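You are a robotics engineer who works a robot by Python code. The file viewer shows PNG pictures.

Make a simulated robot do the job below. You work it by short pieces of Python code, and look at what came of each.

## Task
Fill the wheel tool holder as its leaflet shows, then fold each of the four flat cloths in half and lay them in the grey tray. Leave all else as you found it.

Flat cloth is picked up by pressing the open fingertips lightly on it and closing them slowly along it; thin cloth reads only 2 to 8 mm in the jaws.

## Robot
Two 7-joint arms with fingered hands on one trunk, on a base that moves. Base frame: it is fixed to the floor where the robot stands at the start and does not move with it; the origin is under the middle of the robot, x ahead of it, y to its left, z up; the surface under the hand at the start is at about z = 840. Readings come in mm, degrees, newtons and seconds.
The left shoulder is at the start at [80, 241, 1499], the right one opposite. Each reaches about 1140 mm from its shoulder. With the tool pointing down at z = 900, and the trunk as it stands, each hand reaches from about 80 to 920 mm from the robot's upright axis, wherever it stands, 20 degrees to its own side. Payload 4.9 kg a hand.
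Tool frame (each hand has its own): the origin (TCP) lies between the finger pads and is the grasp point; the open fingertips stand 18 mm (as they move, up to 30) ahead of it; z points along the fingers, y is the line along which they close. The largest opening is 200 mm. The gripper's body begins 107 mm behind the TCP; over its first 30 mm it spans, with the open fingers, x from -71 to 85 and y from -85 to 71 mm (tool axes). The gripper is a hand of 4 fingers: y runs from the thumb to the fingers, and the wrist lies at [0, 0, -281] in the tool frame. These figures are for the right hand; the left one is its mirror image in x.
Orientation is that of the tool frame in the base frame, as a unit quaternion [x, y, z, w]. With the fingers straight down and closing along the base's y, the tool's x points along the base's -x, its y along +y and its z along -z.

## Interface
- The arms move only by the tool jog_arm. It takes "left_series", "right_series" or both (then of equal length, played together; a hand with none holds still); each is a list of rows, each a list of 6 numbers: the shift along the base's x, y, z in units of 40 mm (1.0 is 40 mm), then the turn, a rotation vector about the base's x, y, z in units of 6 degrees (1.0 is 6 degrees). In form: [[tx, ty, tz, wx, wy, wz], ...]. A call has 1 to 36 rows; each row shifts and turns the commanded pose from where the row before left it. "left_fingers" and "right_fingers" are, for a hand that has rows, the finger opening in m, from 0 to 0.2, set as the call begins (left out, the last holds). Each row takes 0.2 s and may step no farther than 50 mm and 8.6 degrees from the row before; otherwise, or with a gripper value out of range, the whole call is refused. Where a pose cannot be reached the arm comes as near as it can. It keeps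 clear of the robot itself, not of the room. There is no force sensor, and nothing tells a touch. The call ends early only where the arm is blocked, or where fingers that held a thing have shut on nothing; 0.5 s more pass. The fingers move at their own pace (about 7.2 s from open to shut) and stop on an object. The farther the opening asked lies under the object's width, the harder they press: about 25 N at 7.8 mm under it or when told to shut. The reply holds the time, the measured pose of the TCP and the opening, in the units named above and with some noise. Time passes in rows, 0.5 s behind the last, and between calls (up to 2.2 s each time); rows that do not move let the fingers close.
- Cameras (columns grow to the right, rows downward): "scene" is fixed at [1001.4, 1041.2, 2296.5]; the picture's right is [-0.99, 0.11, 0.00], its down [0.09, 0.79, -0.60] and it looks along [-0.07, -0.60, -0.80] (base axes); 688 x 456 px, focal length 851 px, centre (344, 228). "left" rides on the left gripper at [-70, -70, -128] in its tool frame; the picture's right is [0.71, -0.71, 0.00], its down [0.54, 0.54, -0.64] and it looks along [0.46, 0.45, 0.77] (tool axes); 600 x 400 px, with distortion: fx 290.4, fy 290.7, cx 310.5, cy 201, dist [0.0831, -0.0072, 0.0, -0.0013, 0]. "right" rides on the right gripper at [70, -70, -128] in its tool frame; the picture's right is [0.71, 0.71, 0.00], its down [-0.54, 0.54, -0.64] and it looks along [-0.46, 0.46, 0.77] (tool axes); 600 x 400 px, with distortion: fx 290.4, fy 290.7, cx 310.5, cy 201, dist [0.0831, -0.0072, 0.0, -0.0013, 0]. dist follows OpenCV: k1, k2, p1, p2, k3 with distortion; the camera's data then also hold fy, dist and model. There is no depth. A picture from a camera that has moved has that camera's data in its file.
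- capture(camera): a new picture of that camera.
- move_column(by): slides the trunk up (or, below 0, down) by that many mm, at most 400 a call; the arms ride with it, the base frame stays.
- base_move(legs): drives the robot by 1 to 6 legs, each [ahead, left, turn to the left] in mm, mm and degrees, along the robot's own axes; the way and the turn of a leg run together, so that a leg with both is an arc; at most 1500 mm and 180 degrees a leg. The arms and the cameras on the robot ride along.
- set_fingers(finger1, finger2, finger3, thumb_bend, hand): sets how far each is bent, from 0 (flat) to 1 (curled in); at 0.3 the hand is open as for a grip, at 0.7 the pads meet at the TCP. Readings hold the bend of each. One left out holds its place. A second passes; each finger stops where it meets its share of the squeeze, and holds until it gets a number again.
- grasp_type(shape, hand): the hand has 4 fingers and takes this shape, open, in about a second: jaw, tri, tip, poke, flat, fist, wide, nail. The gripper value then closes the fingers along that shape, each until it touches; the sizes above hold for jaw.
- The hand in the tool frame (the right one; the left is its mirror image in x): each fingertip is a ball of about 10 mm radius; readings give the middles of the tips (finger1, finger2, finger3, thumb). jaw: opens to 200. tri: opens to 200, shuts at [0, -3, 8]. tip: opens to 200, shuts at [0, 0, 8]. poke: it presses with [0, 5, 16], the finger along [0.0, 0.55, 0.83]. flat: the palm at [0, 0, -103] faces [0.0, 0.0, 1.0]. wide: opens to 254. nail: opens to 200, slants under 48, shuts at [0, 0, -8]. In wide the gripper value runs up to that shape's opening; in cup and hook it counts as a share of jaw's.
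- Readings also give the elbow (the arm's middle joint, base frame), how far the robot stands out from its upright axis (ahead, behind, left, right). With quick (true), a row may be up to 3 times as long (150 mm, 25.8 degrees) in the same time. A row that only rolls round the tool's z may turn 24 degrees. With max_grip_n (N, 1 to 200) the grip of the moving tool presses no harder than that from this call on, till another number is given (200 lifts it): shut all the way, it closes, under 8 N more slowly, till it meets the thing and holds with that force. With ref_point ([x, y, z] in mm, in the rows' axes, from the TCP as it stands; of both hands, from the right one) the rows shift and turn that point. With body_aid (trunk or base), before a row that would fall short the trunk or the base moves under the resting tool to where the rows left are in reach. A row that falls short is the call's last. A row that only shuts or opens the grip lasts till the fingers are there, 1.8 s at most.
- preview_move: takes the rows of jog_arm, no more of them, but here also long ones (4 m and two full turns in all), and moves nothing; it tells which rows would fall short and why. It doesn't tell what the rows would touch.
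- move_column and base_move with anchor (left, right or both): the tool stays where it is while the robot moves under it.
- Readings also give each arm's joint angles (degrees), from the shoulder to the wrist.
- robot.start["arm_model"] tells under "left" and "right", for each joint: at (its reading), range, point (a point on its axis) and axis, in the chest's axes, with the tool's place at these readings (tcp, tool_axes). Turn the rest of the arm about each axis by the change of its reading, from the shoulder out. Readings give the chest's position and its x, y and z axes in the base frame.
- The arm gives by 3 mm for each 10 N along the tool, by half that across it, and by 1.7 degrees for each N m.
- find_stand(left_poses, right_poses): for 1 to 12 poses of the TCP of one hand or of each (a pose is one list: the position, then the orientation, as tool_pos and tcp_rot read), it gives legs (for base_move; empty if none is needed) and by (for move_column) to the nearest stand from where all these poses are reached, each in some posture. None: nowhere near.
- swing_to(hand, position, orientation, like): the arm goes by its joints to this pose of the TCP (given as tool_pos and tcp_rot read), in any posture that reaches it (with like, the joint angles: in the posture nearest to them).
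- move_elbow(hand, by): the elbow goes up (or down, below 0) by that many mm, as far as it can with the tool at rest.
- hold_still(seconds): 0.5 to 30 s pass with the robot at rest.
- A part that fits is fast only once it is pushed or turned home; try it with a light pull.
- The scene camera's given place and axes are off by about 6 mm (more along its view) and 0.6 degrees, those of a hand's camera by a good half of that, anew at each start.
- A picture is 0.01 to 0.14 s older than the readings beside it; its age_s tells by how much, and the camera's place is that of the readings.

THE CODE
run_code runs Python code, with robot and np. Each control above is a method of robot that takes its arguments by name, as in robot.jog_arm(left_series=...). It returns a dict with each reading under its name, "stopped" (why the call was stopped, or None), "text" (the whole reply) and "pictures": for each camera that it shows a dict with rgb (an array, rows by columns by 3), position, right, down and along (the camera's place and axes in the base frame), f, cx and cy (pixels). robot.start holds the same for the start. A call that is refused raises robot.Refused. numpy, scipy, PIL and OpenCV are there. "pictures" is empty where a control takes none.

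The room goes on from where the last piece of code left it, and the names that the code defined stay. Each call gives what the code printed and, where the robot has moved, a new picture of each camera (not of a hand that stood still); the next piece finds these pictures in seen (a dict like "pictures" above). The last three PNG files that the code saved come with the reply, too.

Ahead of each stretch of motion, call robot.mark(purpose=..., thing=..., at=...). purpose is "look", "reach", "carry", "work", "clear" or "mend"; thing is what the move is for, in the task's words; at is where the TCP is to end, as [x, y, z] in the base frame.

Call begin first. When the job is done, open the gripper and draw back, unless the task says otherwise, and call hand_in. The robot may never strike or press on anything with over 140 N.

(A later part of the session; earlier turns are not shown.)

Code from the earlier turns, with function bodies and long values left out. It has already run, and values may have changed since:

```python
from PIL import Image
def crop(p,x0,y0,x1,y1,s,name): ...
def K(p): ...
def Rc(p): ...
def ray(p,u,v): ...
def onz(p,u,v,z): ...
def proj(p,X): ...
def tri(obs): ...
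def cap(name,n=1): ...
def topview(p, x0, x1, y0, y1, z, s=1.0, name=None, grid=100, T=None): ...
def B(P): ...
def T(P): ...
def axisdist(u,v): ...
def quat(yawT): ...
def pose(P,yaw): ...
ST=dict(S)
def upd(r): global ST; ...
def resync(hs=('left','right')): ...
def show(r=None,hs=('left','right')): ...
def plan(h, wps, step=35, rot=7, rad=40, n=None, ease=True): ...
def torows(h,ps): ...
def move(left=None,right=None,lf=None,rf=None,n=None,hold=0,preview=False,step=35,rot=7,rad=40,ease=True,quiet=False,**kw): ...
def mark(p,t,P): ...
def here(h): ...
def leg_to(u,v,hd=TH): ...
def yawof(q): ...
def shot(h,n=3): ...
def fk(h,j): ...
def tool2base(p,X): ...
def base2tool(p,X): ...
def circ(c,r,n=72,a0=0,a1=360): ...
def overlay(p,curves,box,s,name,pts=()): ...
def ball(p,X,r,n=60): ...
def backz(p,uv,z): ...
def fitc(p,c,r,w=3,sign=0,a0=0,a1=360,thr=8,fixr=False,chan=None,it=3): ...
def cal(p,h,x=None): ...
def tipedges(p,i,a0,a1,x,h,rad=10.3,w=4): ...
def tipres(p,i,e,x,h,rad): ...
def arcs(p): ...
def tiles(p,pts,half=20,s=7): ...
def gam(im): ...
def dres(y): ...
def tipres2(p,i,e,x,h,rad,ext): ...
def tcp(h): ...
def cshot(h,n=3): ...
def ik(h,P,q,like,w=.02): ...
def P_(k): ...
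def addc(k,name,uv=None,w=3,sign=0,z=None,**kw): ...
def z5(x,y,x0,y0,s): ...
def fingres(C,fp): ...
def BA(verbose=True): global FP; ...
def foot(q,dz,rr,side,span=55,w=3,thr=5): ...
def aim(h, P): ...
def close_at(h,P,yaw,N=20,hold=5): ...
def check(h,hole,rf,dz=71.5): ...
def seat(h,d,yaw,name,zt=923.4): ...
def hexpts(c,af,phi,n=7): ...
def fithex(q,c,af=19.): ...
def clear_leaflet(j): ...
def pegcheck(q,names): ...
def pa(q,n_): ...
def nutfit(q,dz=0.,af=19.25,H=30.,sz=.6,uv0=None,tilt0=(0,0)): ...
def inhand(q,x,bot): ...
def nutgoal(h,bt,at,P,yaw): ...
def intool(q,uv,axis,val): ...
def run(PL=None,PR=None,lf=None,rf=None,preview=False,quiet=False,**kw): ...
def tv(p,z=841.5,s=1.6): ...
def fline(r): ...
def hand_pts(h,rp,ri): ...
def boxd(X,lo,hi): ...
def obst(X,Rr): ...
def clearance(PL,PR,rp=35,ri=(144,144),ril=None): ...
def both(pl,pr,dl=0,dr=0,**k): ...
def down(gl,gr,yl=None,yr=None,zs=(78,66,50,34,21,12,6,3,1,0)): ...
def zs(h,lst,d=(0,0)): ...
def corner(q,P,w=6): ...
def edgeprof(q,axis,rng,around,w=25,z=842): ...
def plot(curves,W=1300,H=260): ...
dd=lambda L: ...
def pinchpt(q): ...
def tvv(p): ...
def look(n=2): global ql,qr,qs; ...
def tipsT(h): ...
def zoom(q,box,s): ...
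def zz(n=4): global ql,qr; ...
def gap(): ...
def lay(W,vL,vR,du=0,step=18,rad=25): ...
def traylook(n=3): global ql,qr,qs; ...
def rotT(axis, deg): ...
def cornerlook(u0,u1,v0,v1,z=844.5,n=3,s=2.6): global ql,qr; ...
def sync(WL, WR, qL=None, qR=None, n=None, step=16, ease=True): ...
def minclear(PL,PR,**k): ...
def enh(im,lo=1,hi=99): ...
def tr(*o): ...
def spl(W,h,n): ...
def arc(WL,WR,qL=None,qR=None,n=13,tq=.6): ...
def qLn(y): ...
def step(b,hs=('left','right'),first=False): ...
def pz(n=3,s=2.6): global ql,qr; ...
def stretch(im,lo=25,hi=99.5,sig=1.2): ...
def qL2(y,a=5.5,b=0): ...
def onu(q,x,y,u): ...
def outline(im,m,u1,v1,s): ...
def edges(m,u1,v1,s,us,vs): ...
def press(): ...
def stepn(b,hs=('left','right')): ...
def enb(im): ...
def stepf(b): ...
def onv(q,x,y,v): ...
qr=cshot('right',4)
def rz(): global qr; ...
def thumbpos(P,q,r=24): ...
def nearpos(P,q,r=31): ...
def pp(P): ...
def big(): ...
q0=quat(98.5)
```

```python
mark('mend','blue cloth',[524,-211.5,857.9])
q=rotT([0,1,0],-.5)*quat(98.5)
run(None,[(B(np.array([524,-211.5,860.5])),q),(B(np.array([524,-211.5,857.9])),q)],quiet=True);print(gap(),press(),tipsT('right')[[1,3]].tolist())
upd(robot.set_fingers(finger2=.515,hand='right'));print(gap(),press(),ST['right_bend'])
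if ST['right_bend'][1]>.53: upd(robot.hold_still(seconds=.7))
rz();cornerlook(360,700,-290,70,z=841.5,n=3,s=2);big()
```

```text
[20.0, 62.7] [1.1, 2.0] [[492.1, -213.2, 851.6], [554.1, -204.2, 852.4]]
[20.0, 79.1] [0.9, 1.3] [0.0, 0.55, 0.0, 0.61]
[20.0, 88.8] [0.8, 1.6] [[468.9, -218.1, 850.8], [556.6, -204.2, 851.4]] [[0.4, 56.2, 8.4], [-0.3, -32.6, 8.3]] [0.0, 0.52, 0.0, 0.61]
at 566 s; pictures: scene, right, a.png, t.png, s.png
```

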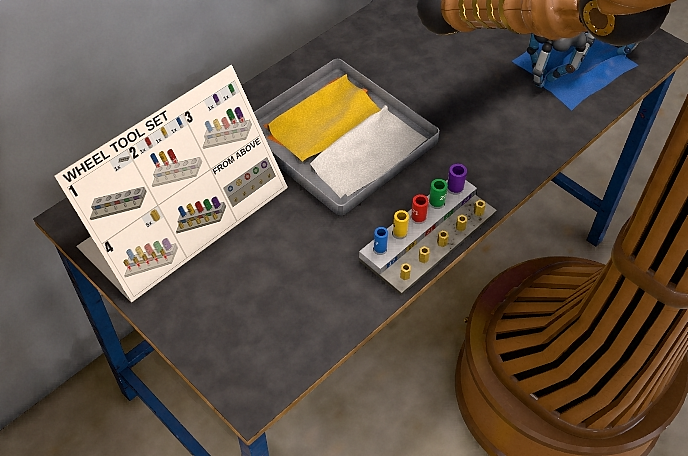

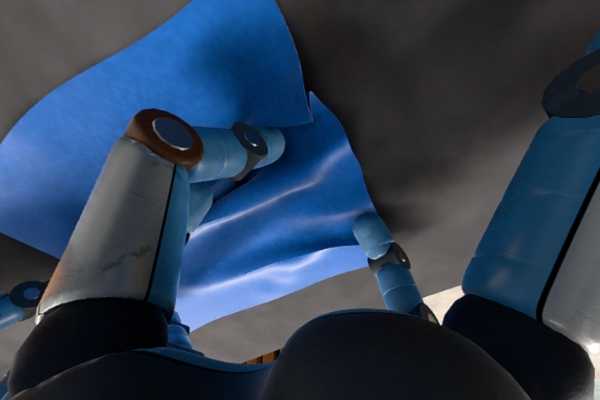

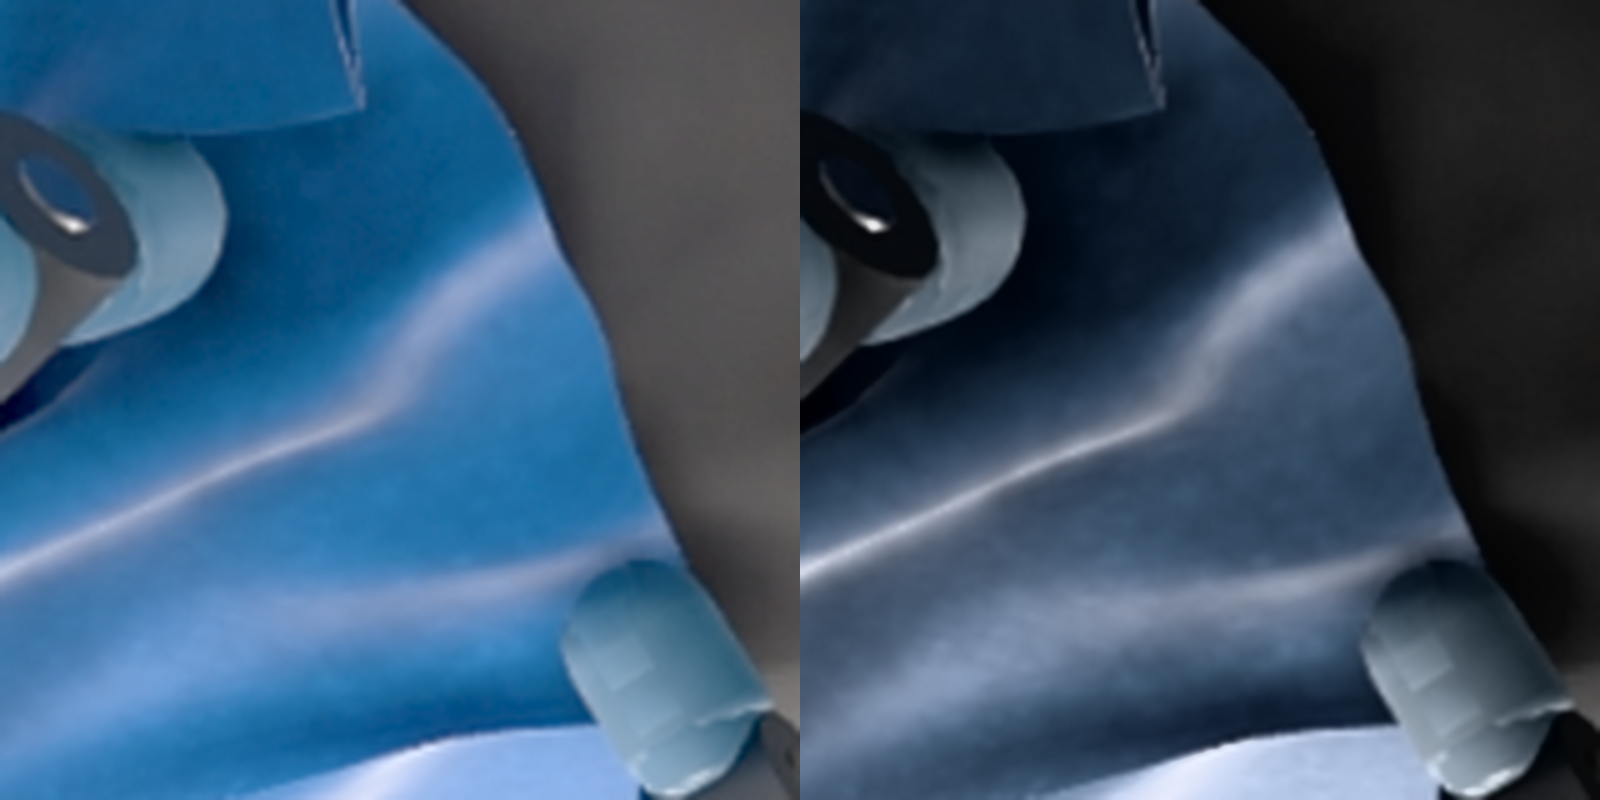

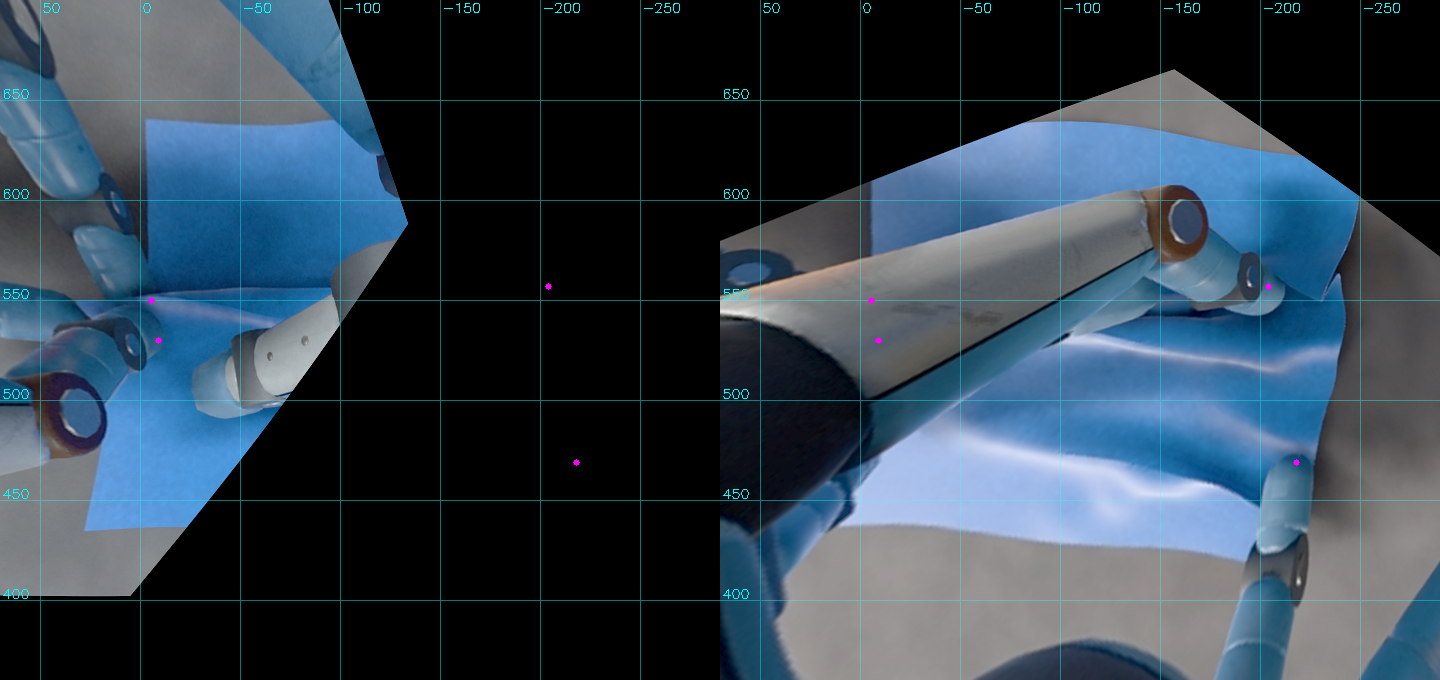

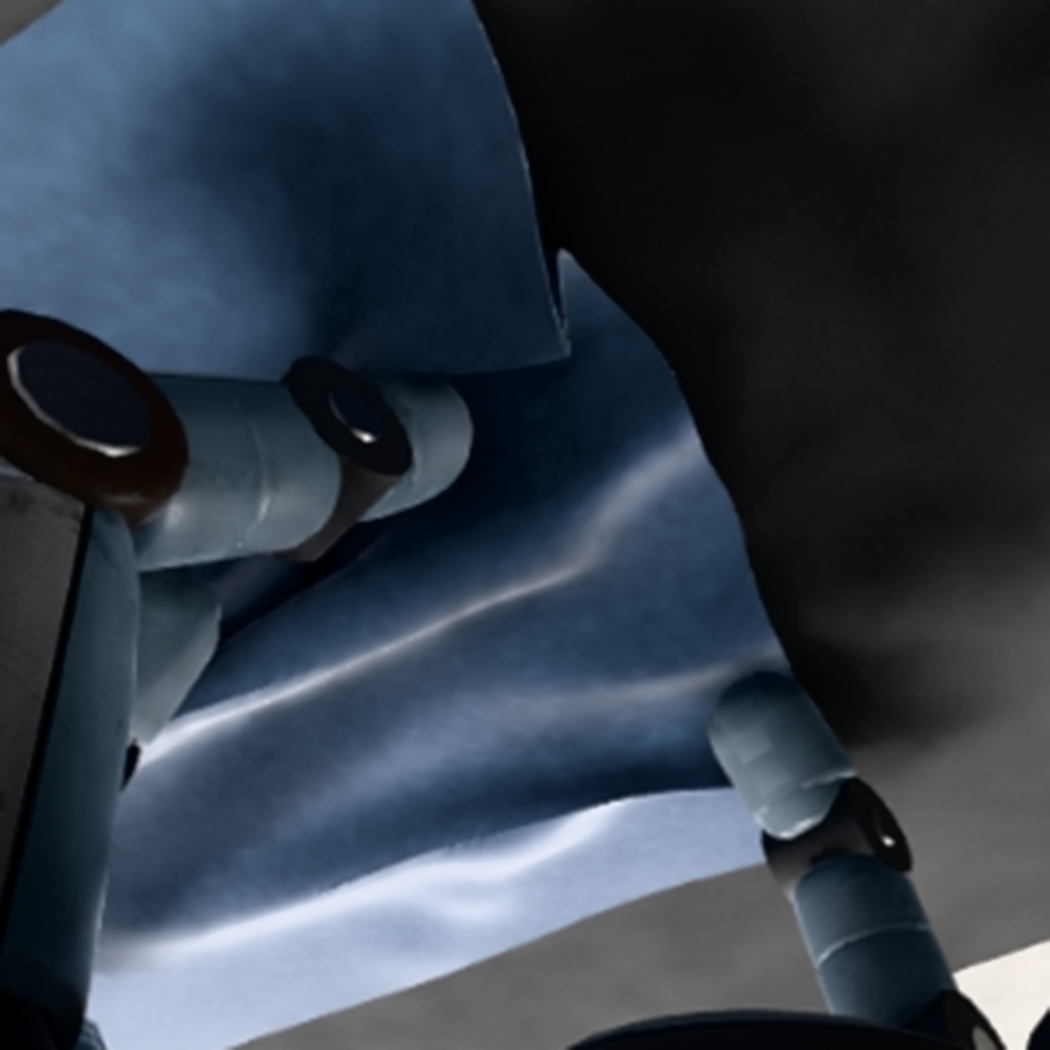

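```python
mark('reach','blue cloth',[524,-211.5,858.3])
upd(robot.set_fingers(thumb_bend=.65,hand='right'));rz();big();os_=__import__('os');os_.replace('s.png','t.png')
```

```text
[20.0, 71.5] [0.8, 1.1] [[472.4, -220.7, 851.6], [542.5, -206.4, 852.5]] [[3.8, 51.3, 7.4], [-0.1, -20.1, 6.5]] [0.0, 0.53, 0.0, 0.65]
at 567 s; pictures: scene, a.png, t.png
```

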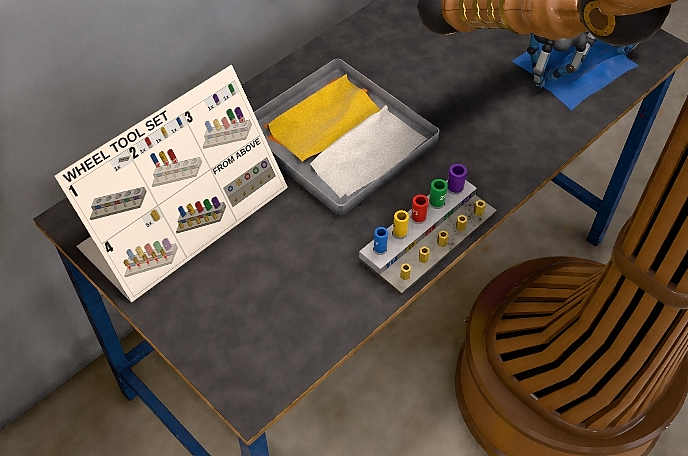

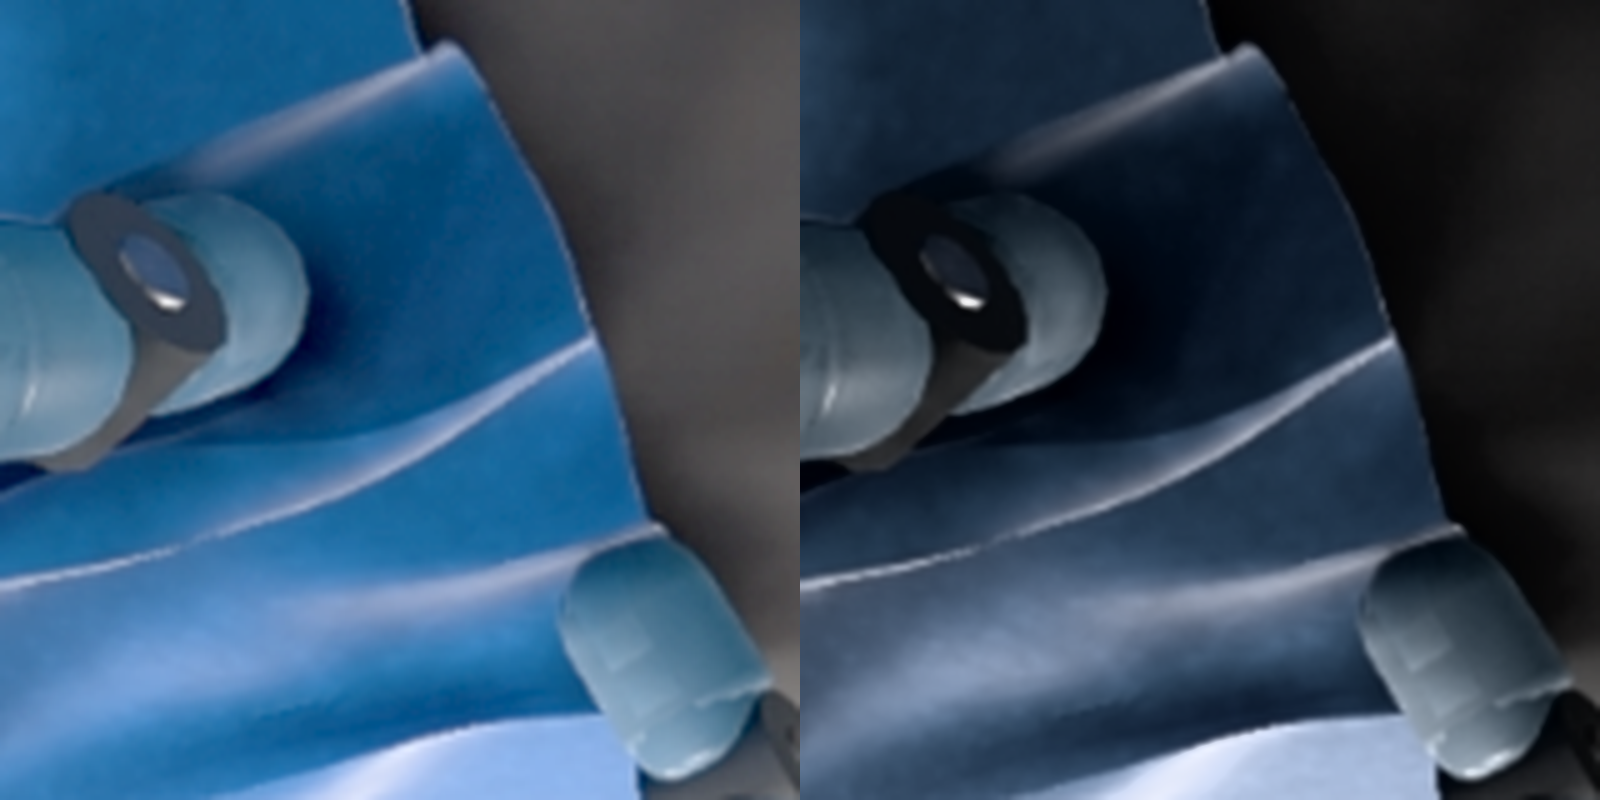

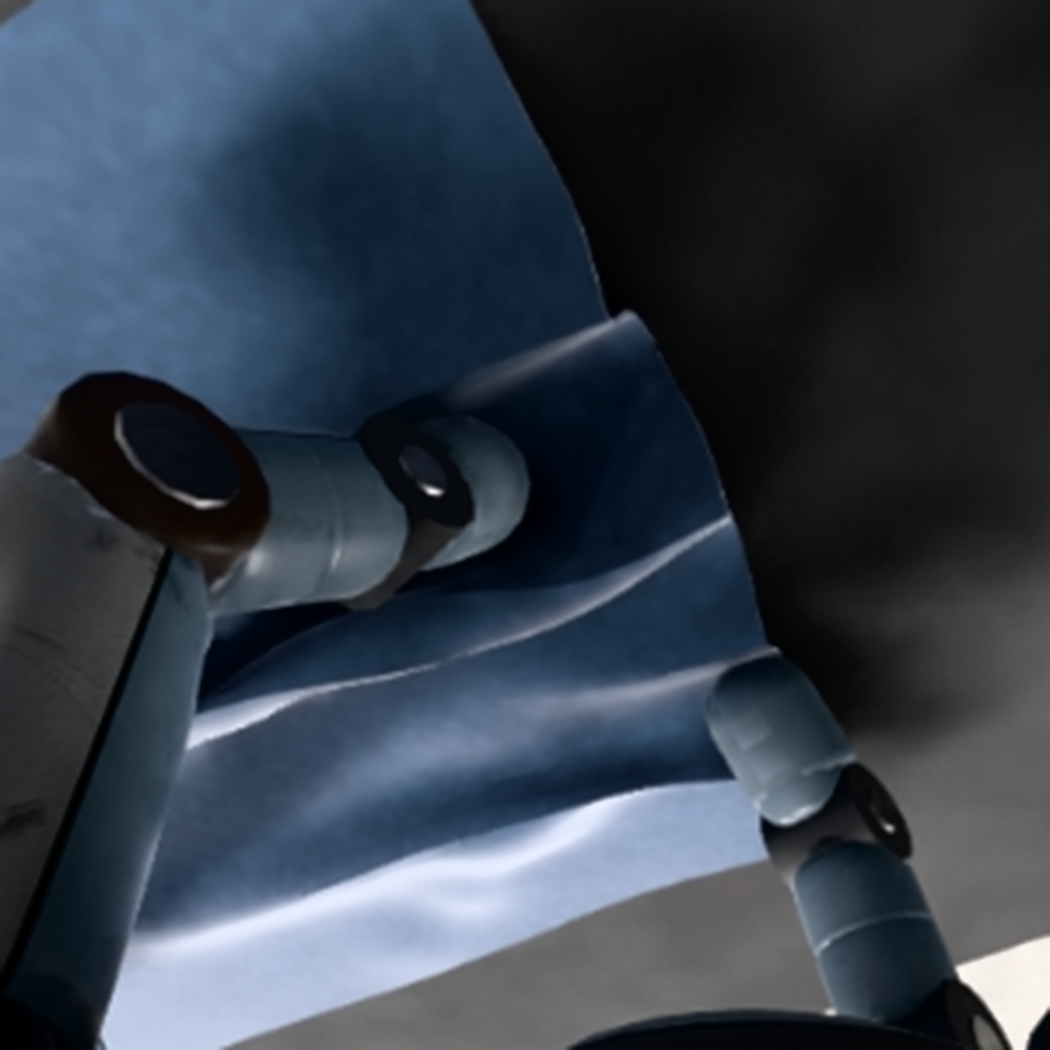

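```python
q0=quat(98.5);mark('reach','blue cloth',[513.5,-211.5,858])
run(None,[(B(np.array(w,float)),q0) for w in[(524,-211.5,862),(523.5,-211.5,870),(519.5,-211.5,877)]],quiet=True)
upd(robot.set_fingers(finger2=.634,thumb_bend=.634,hand='right'))
rz();cornerlook(360,700,-290,70,z=841.5,n=3,s=2);big()
```

```text
[20.0, 67.6] [0.9, 0.4] [[479.7, -215.3, 867.1], [546.5, -205.5, 869.9]] [[-0.1, 40.0, 10.4], [0.0, -27.5, 7.5]] [0.0, 0.57, 0.0, 0.63]
at 570 s; pictures: scene, right, a.png, t.png, s.png
```

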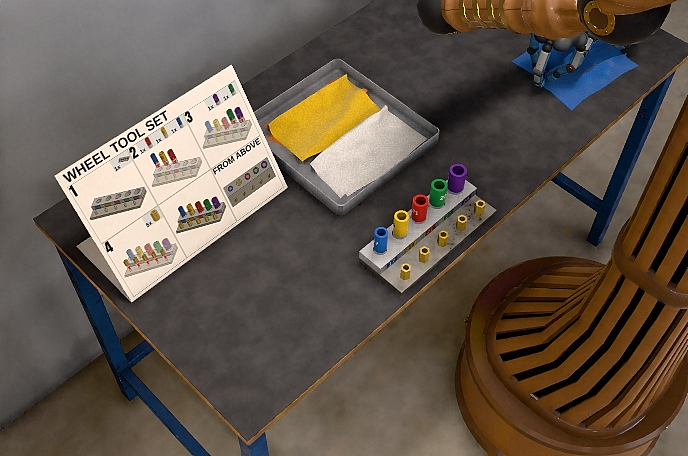

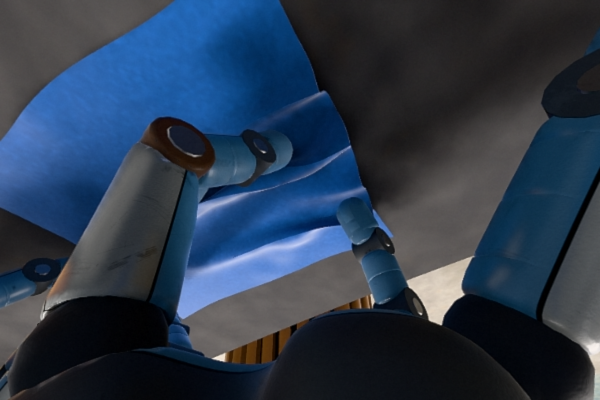

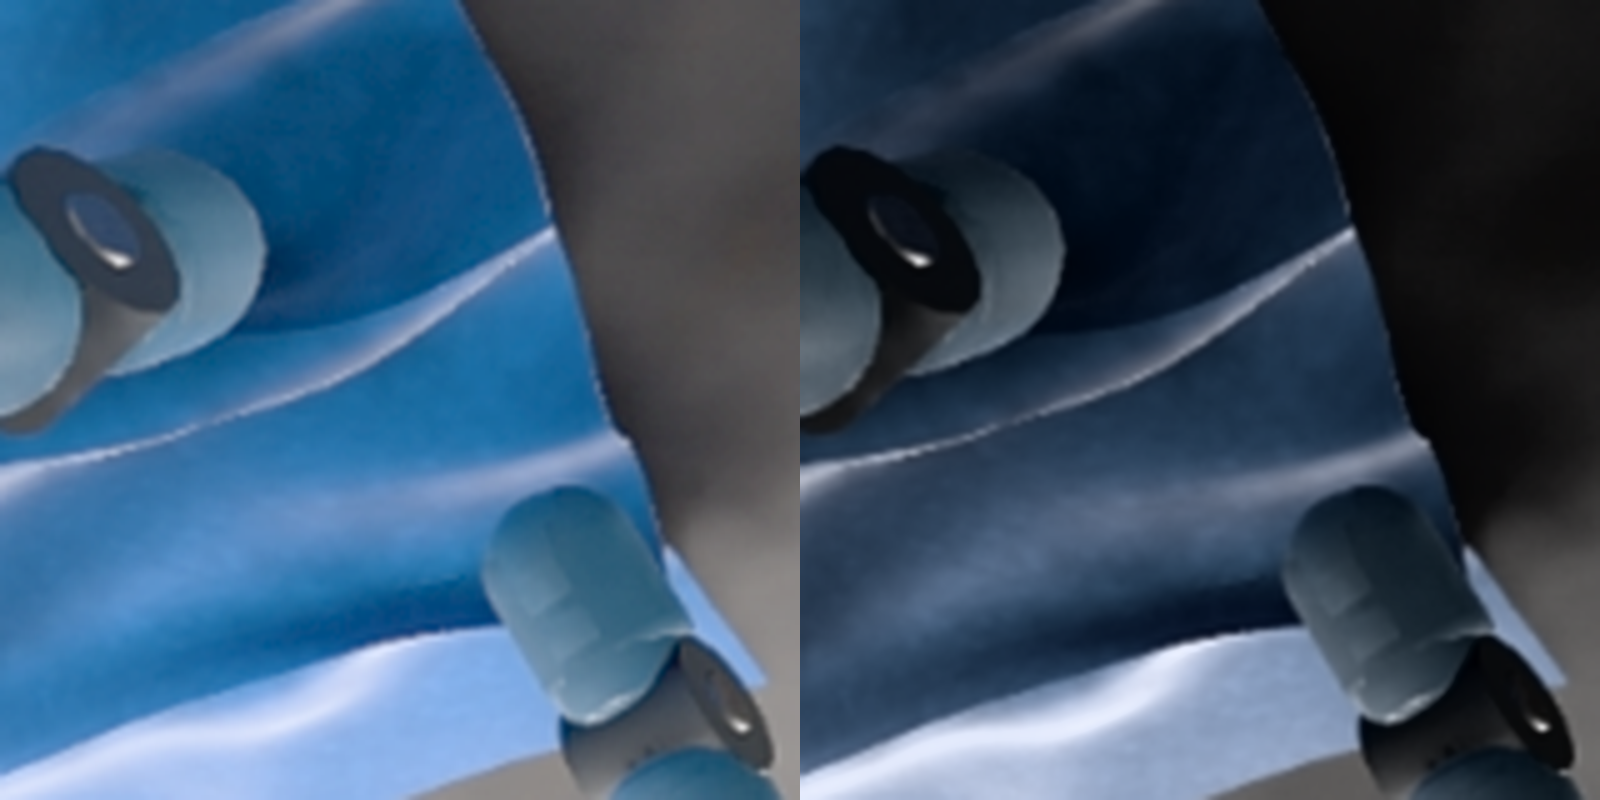

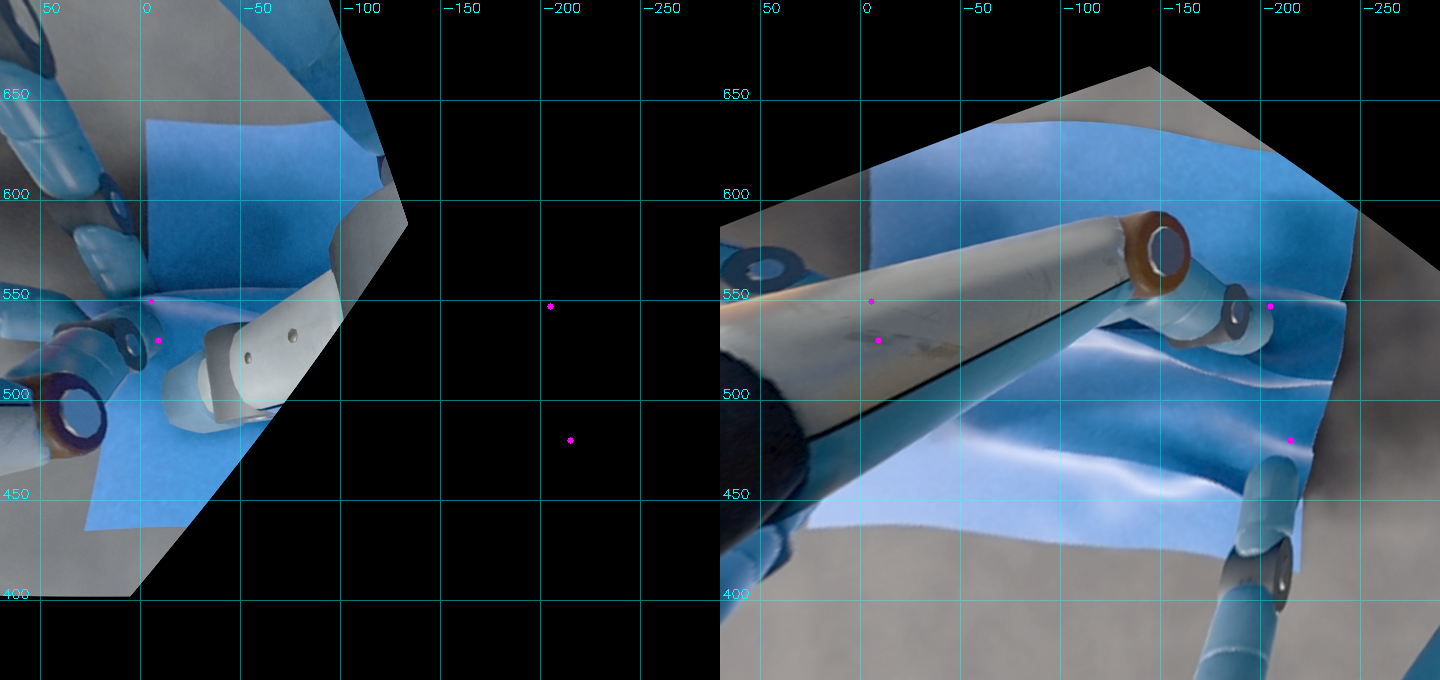

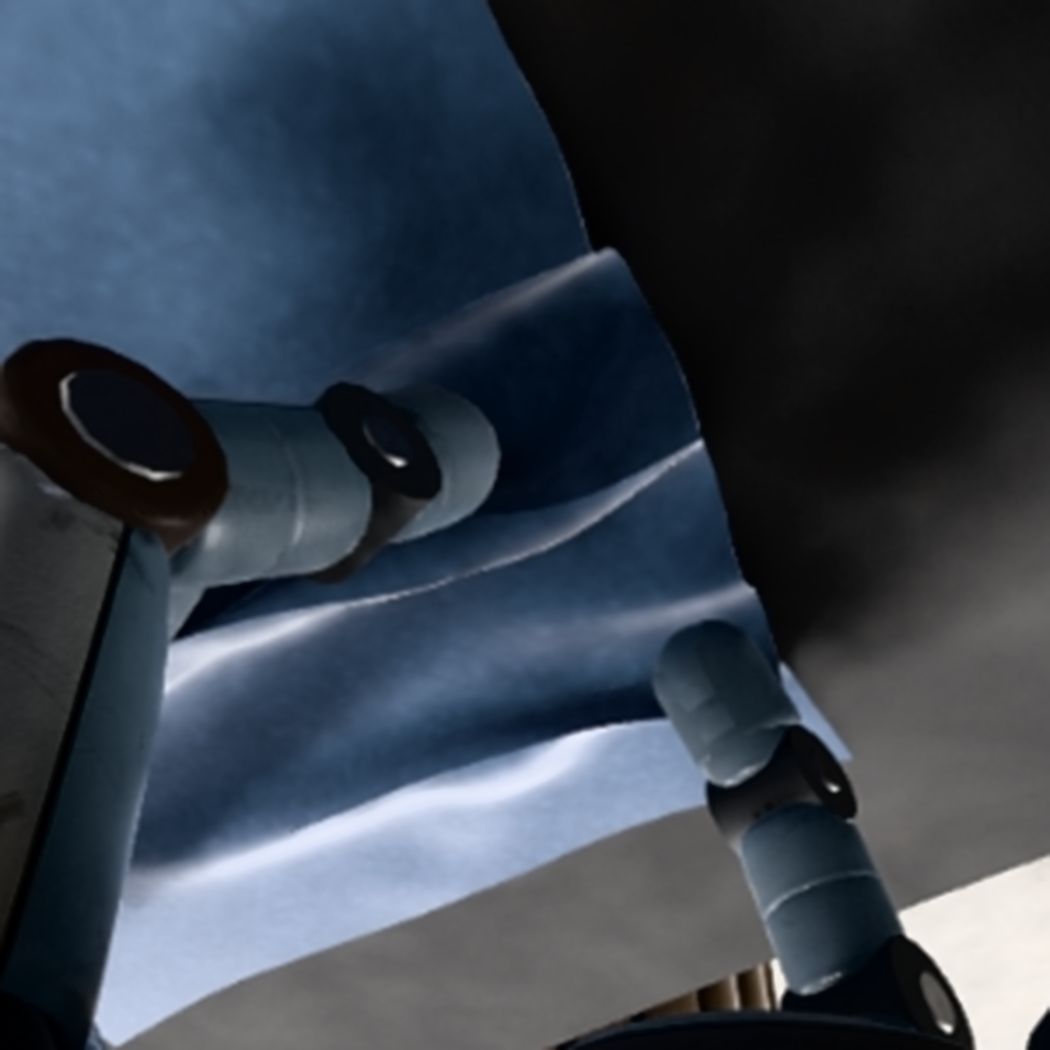

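```python
q0=quat(98.5)
run(None,[(B(np.array(w,float)),q0) for w in[(518,-211.5,876.5),(515,-211.7,872),(514,-212,865),(514,-212,860),(514,-212,857.9)]],quiet=True)
rz();big();os_.replace('s.png','t.png')
```

```text
[20.0, 55.3] [1.1, 1.8] [[485.6, -214.1, 851.9], [540.4, -206.2, 852.1]] [[-0.2, 27.8, 7.9], [0.0, -27.5, 7.5]] [0.0, 0.63, 0.0, 0.63]
at 571 s; pictures: scene, right, a.png, t.png
```

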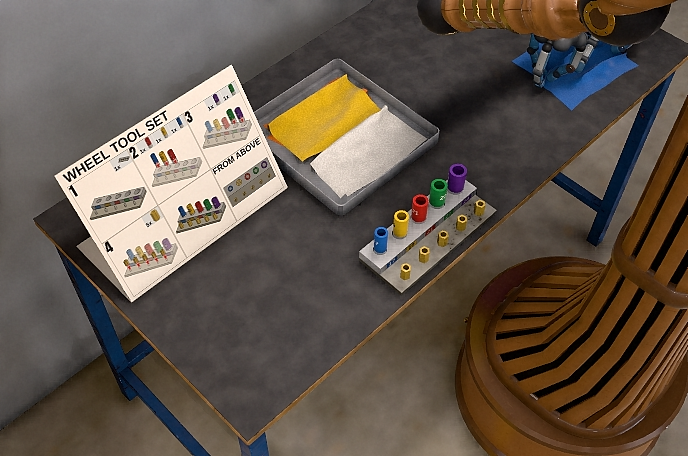

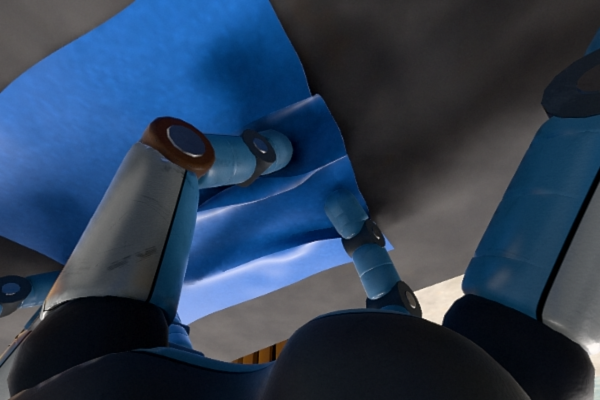

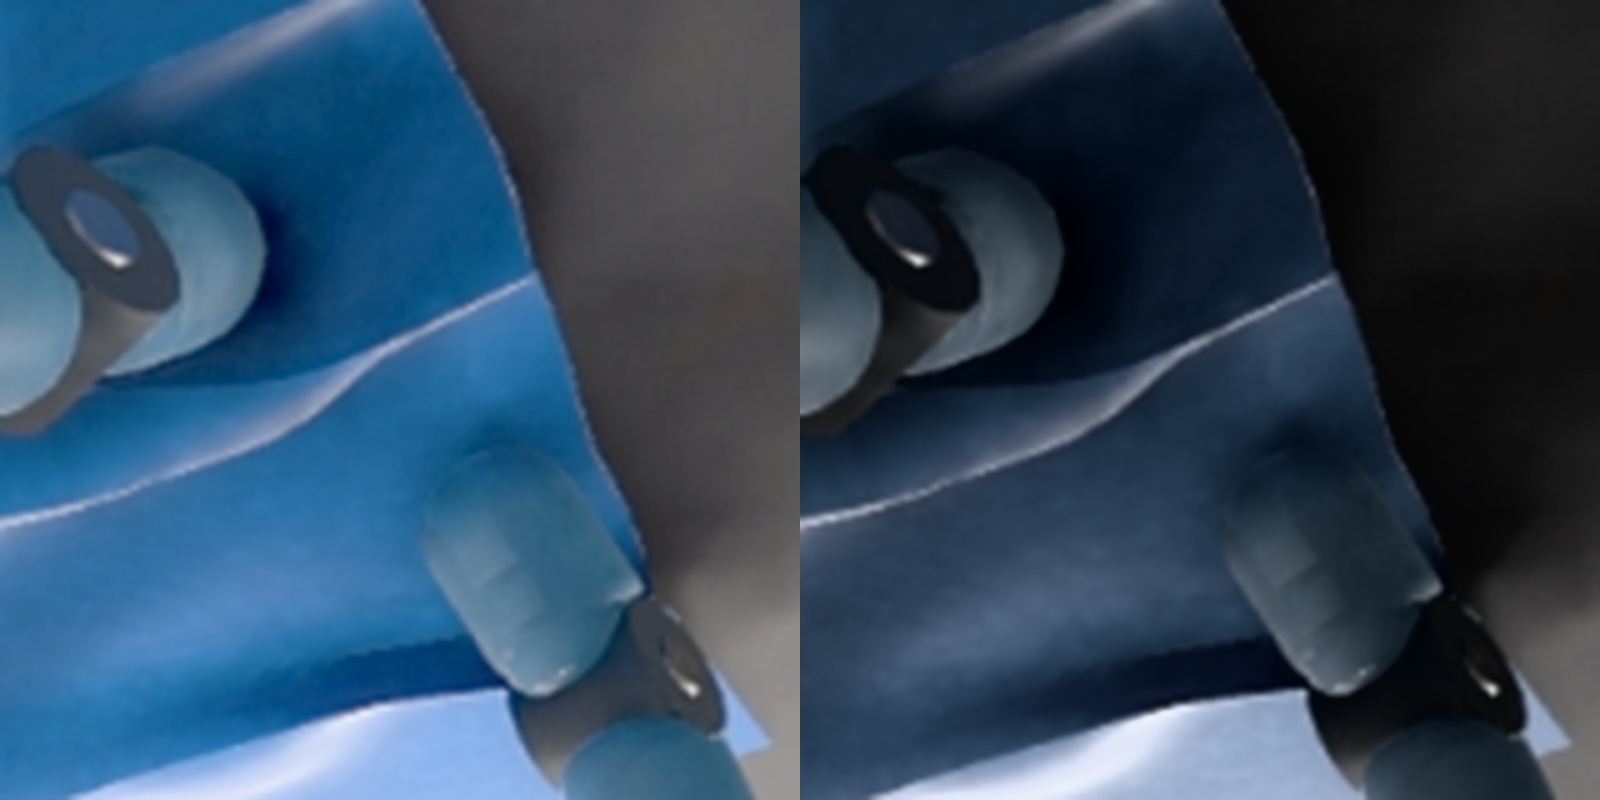

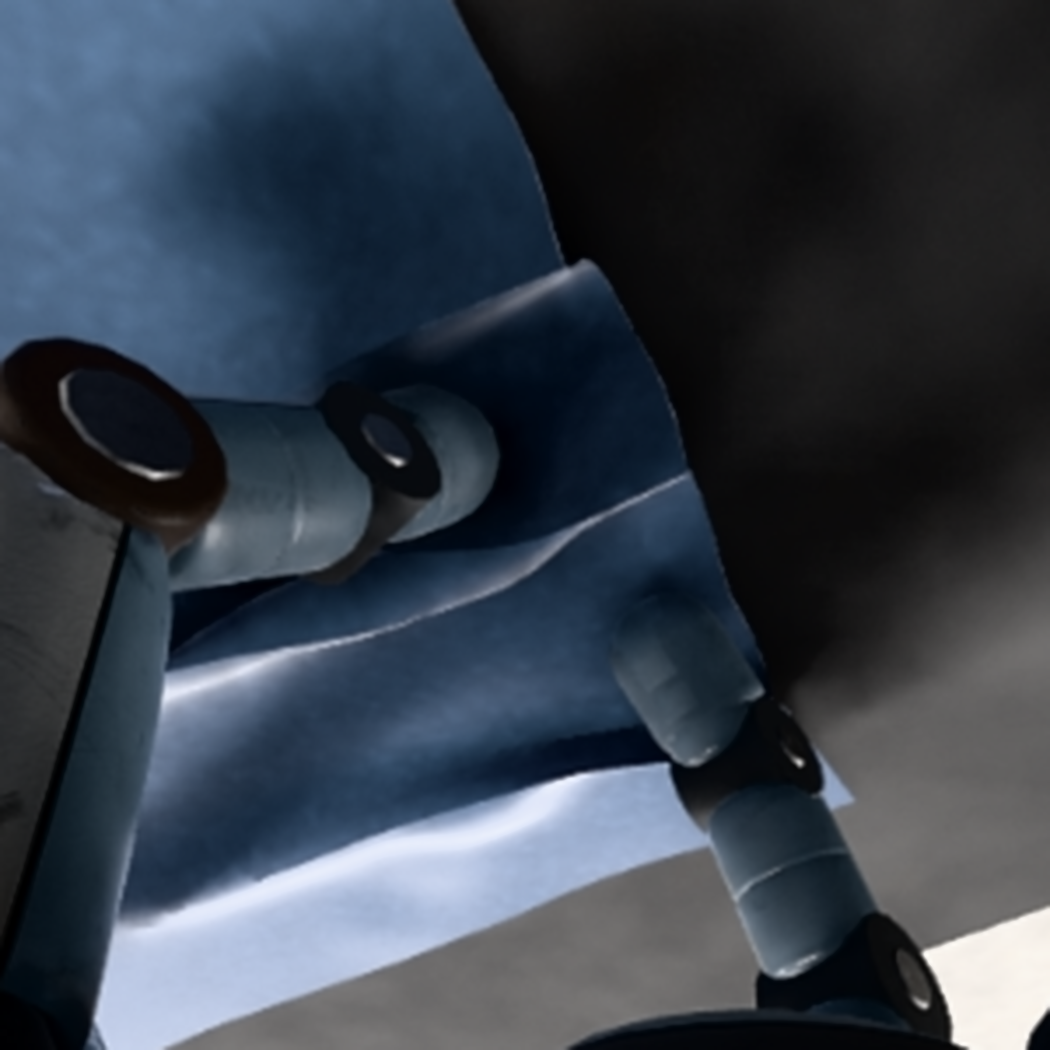

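```python
stepn(.67,('right',));rz();big();os_.replace('s.png','t.png')
```

```text
0.67 [20.0, 51.8] [1.0, 3.7] [[530.5, -8.8, 858.4], [550.1, -5.4, 859.9]] [[486.7, -214.7, 852.2], [537.7, -206.2, 853.7]]
[20.0, 51.8] [1.0, 3.7] [[486.7, -214.7, 852.2], [537.7, -206.2, 853.7]] [[0.9, 24.2, 9.7], [0.0, -27.5, 7.5]] [0.0, 0.64, 0.0, 0.63]
at 572 s; pictures: scene, a.png, t.png
```

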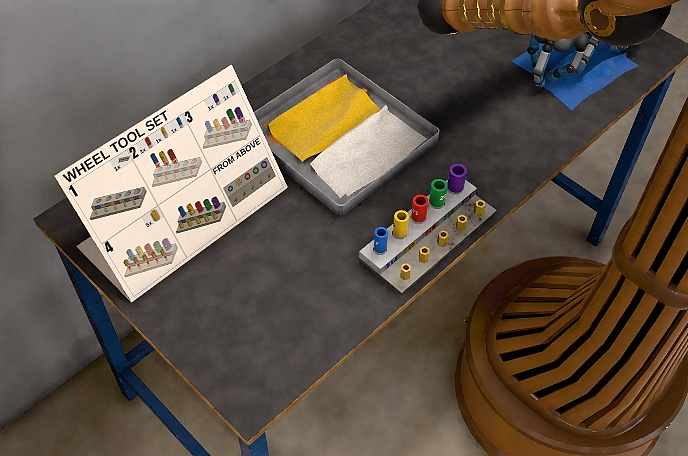

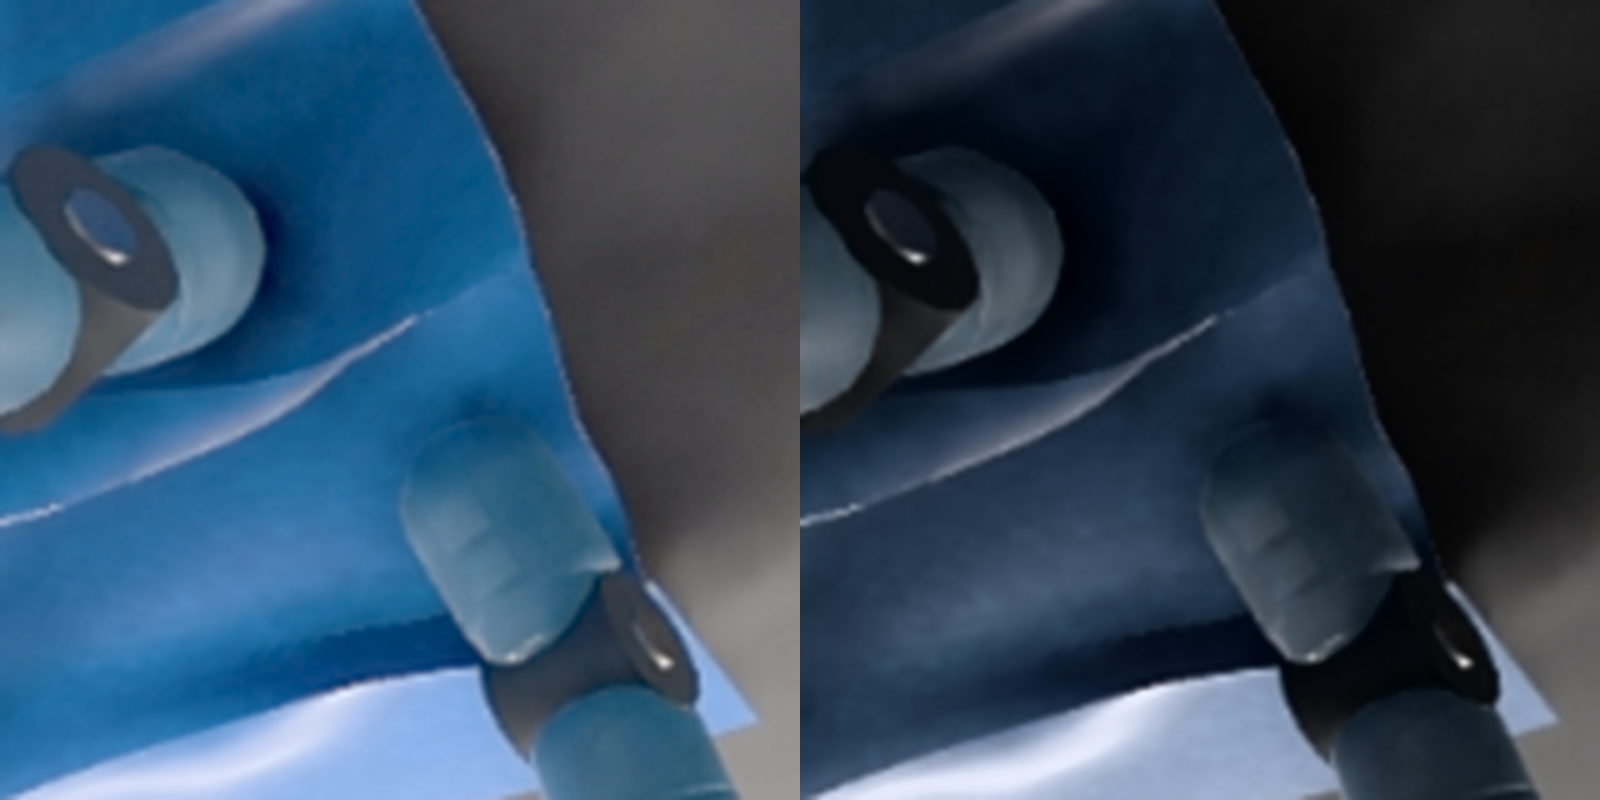

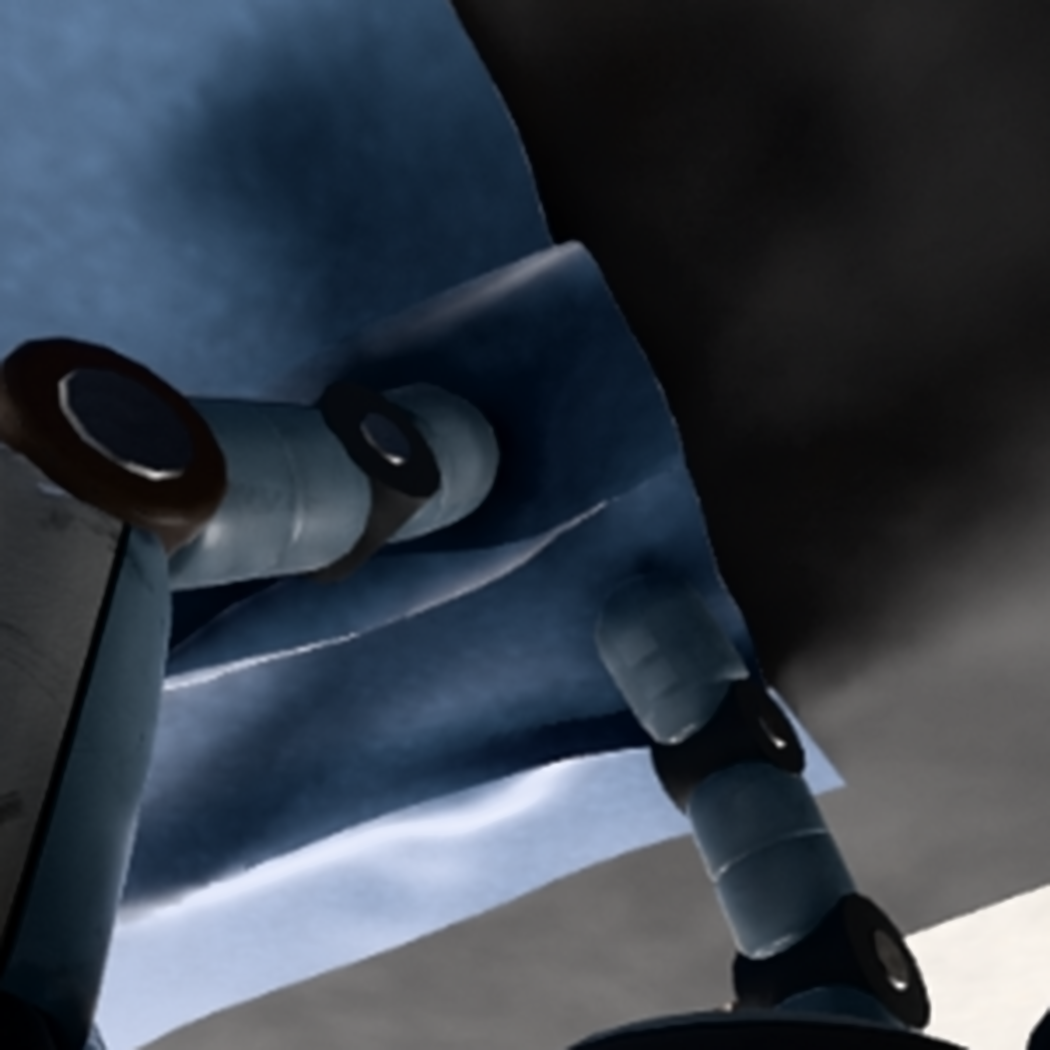

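```python
run(None,[(B(np.array(w,float)),q0) for w in[(514,-212,858.5),(514,-212,859.0),(514,-212,859.0)]],quiet=True)
rz();big();os_.replace('s.png','t.png')
```

```text
[20.0, 51.8] [1.0, 2.9] [[487.2, -215.1, 849.9], [538.0, -205.8, 854.0]] [[1.6, 24.1, 12.3], [0.0, -27.5, 7.5]] [0.0, 0.64, 0.0, 0.63]
at 573 s; pictures: scene, a.png, t.png
```

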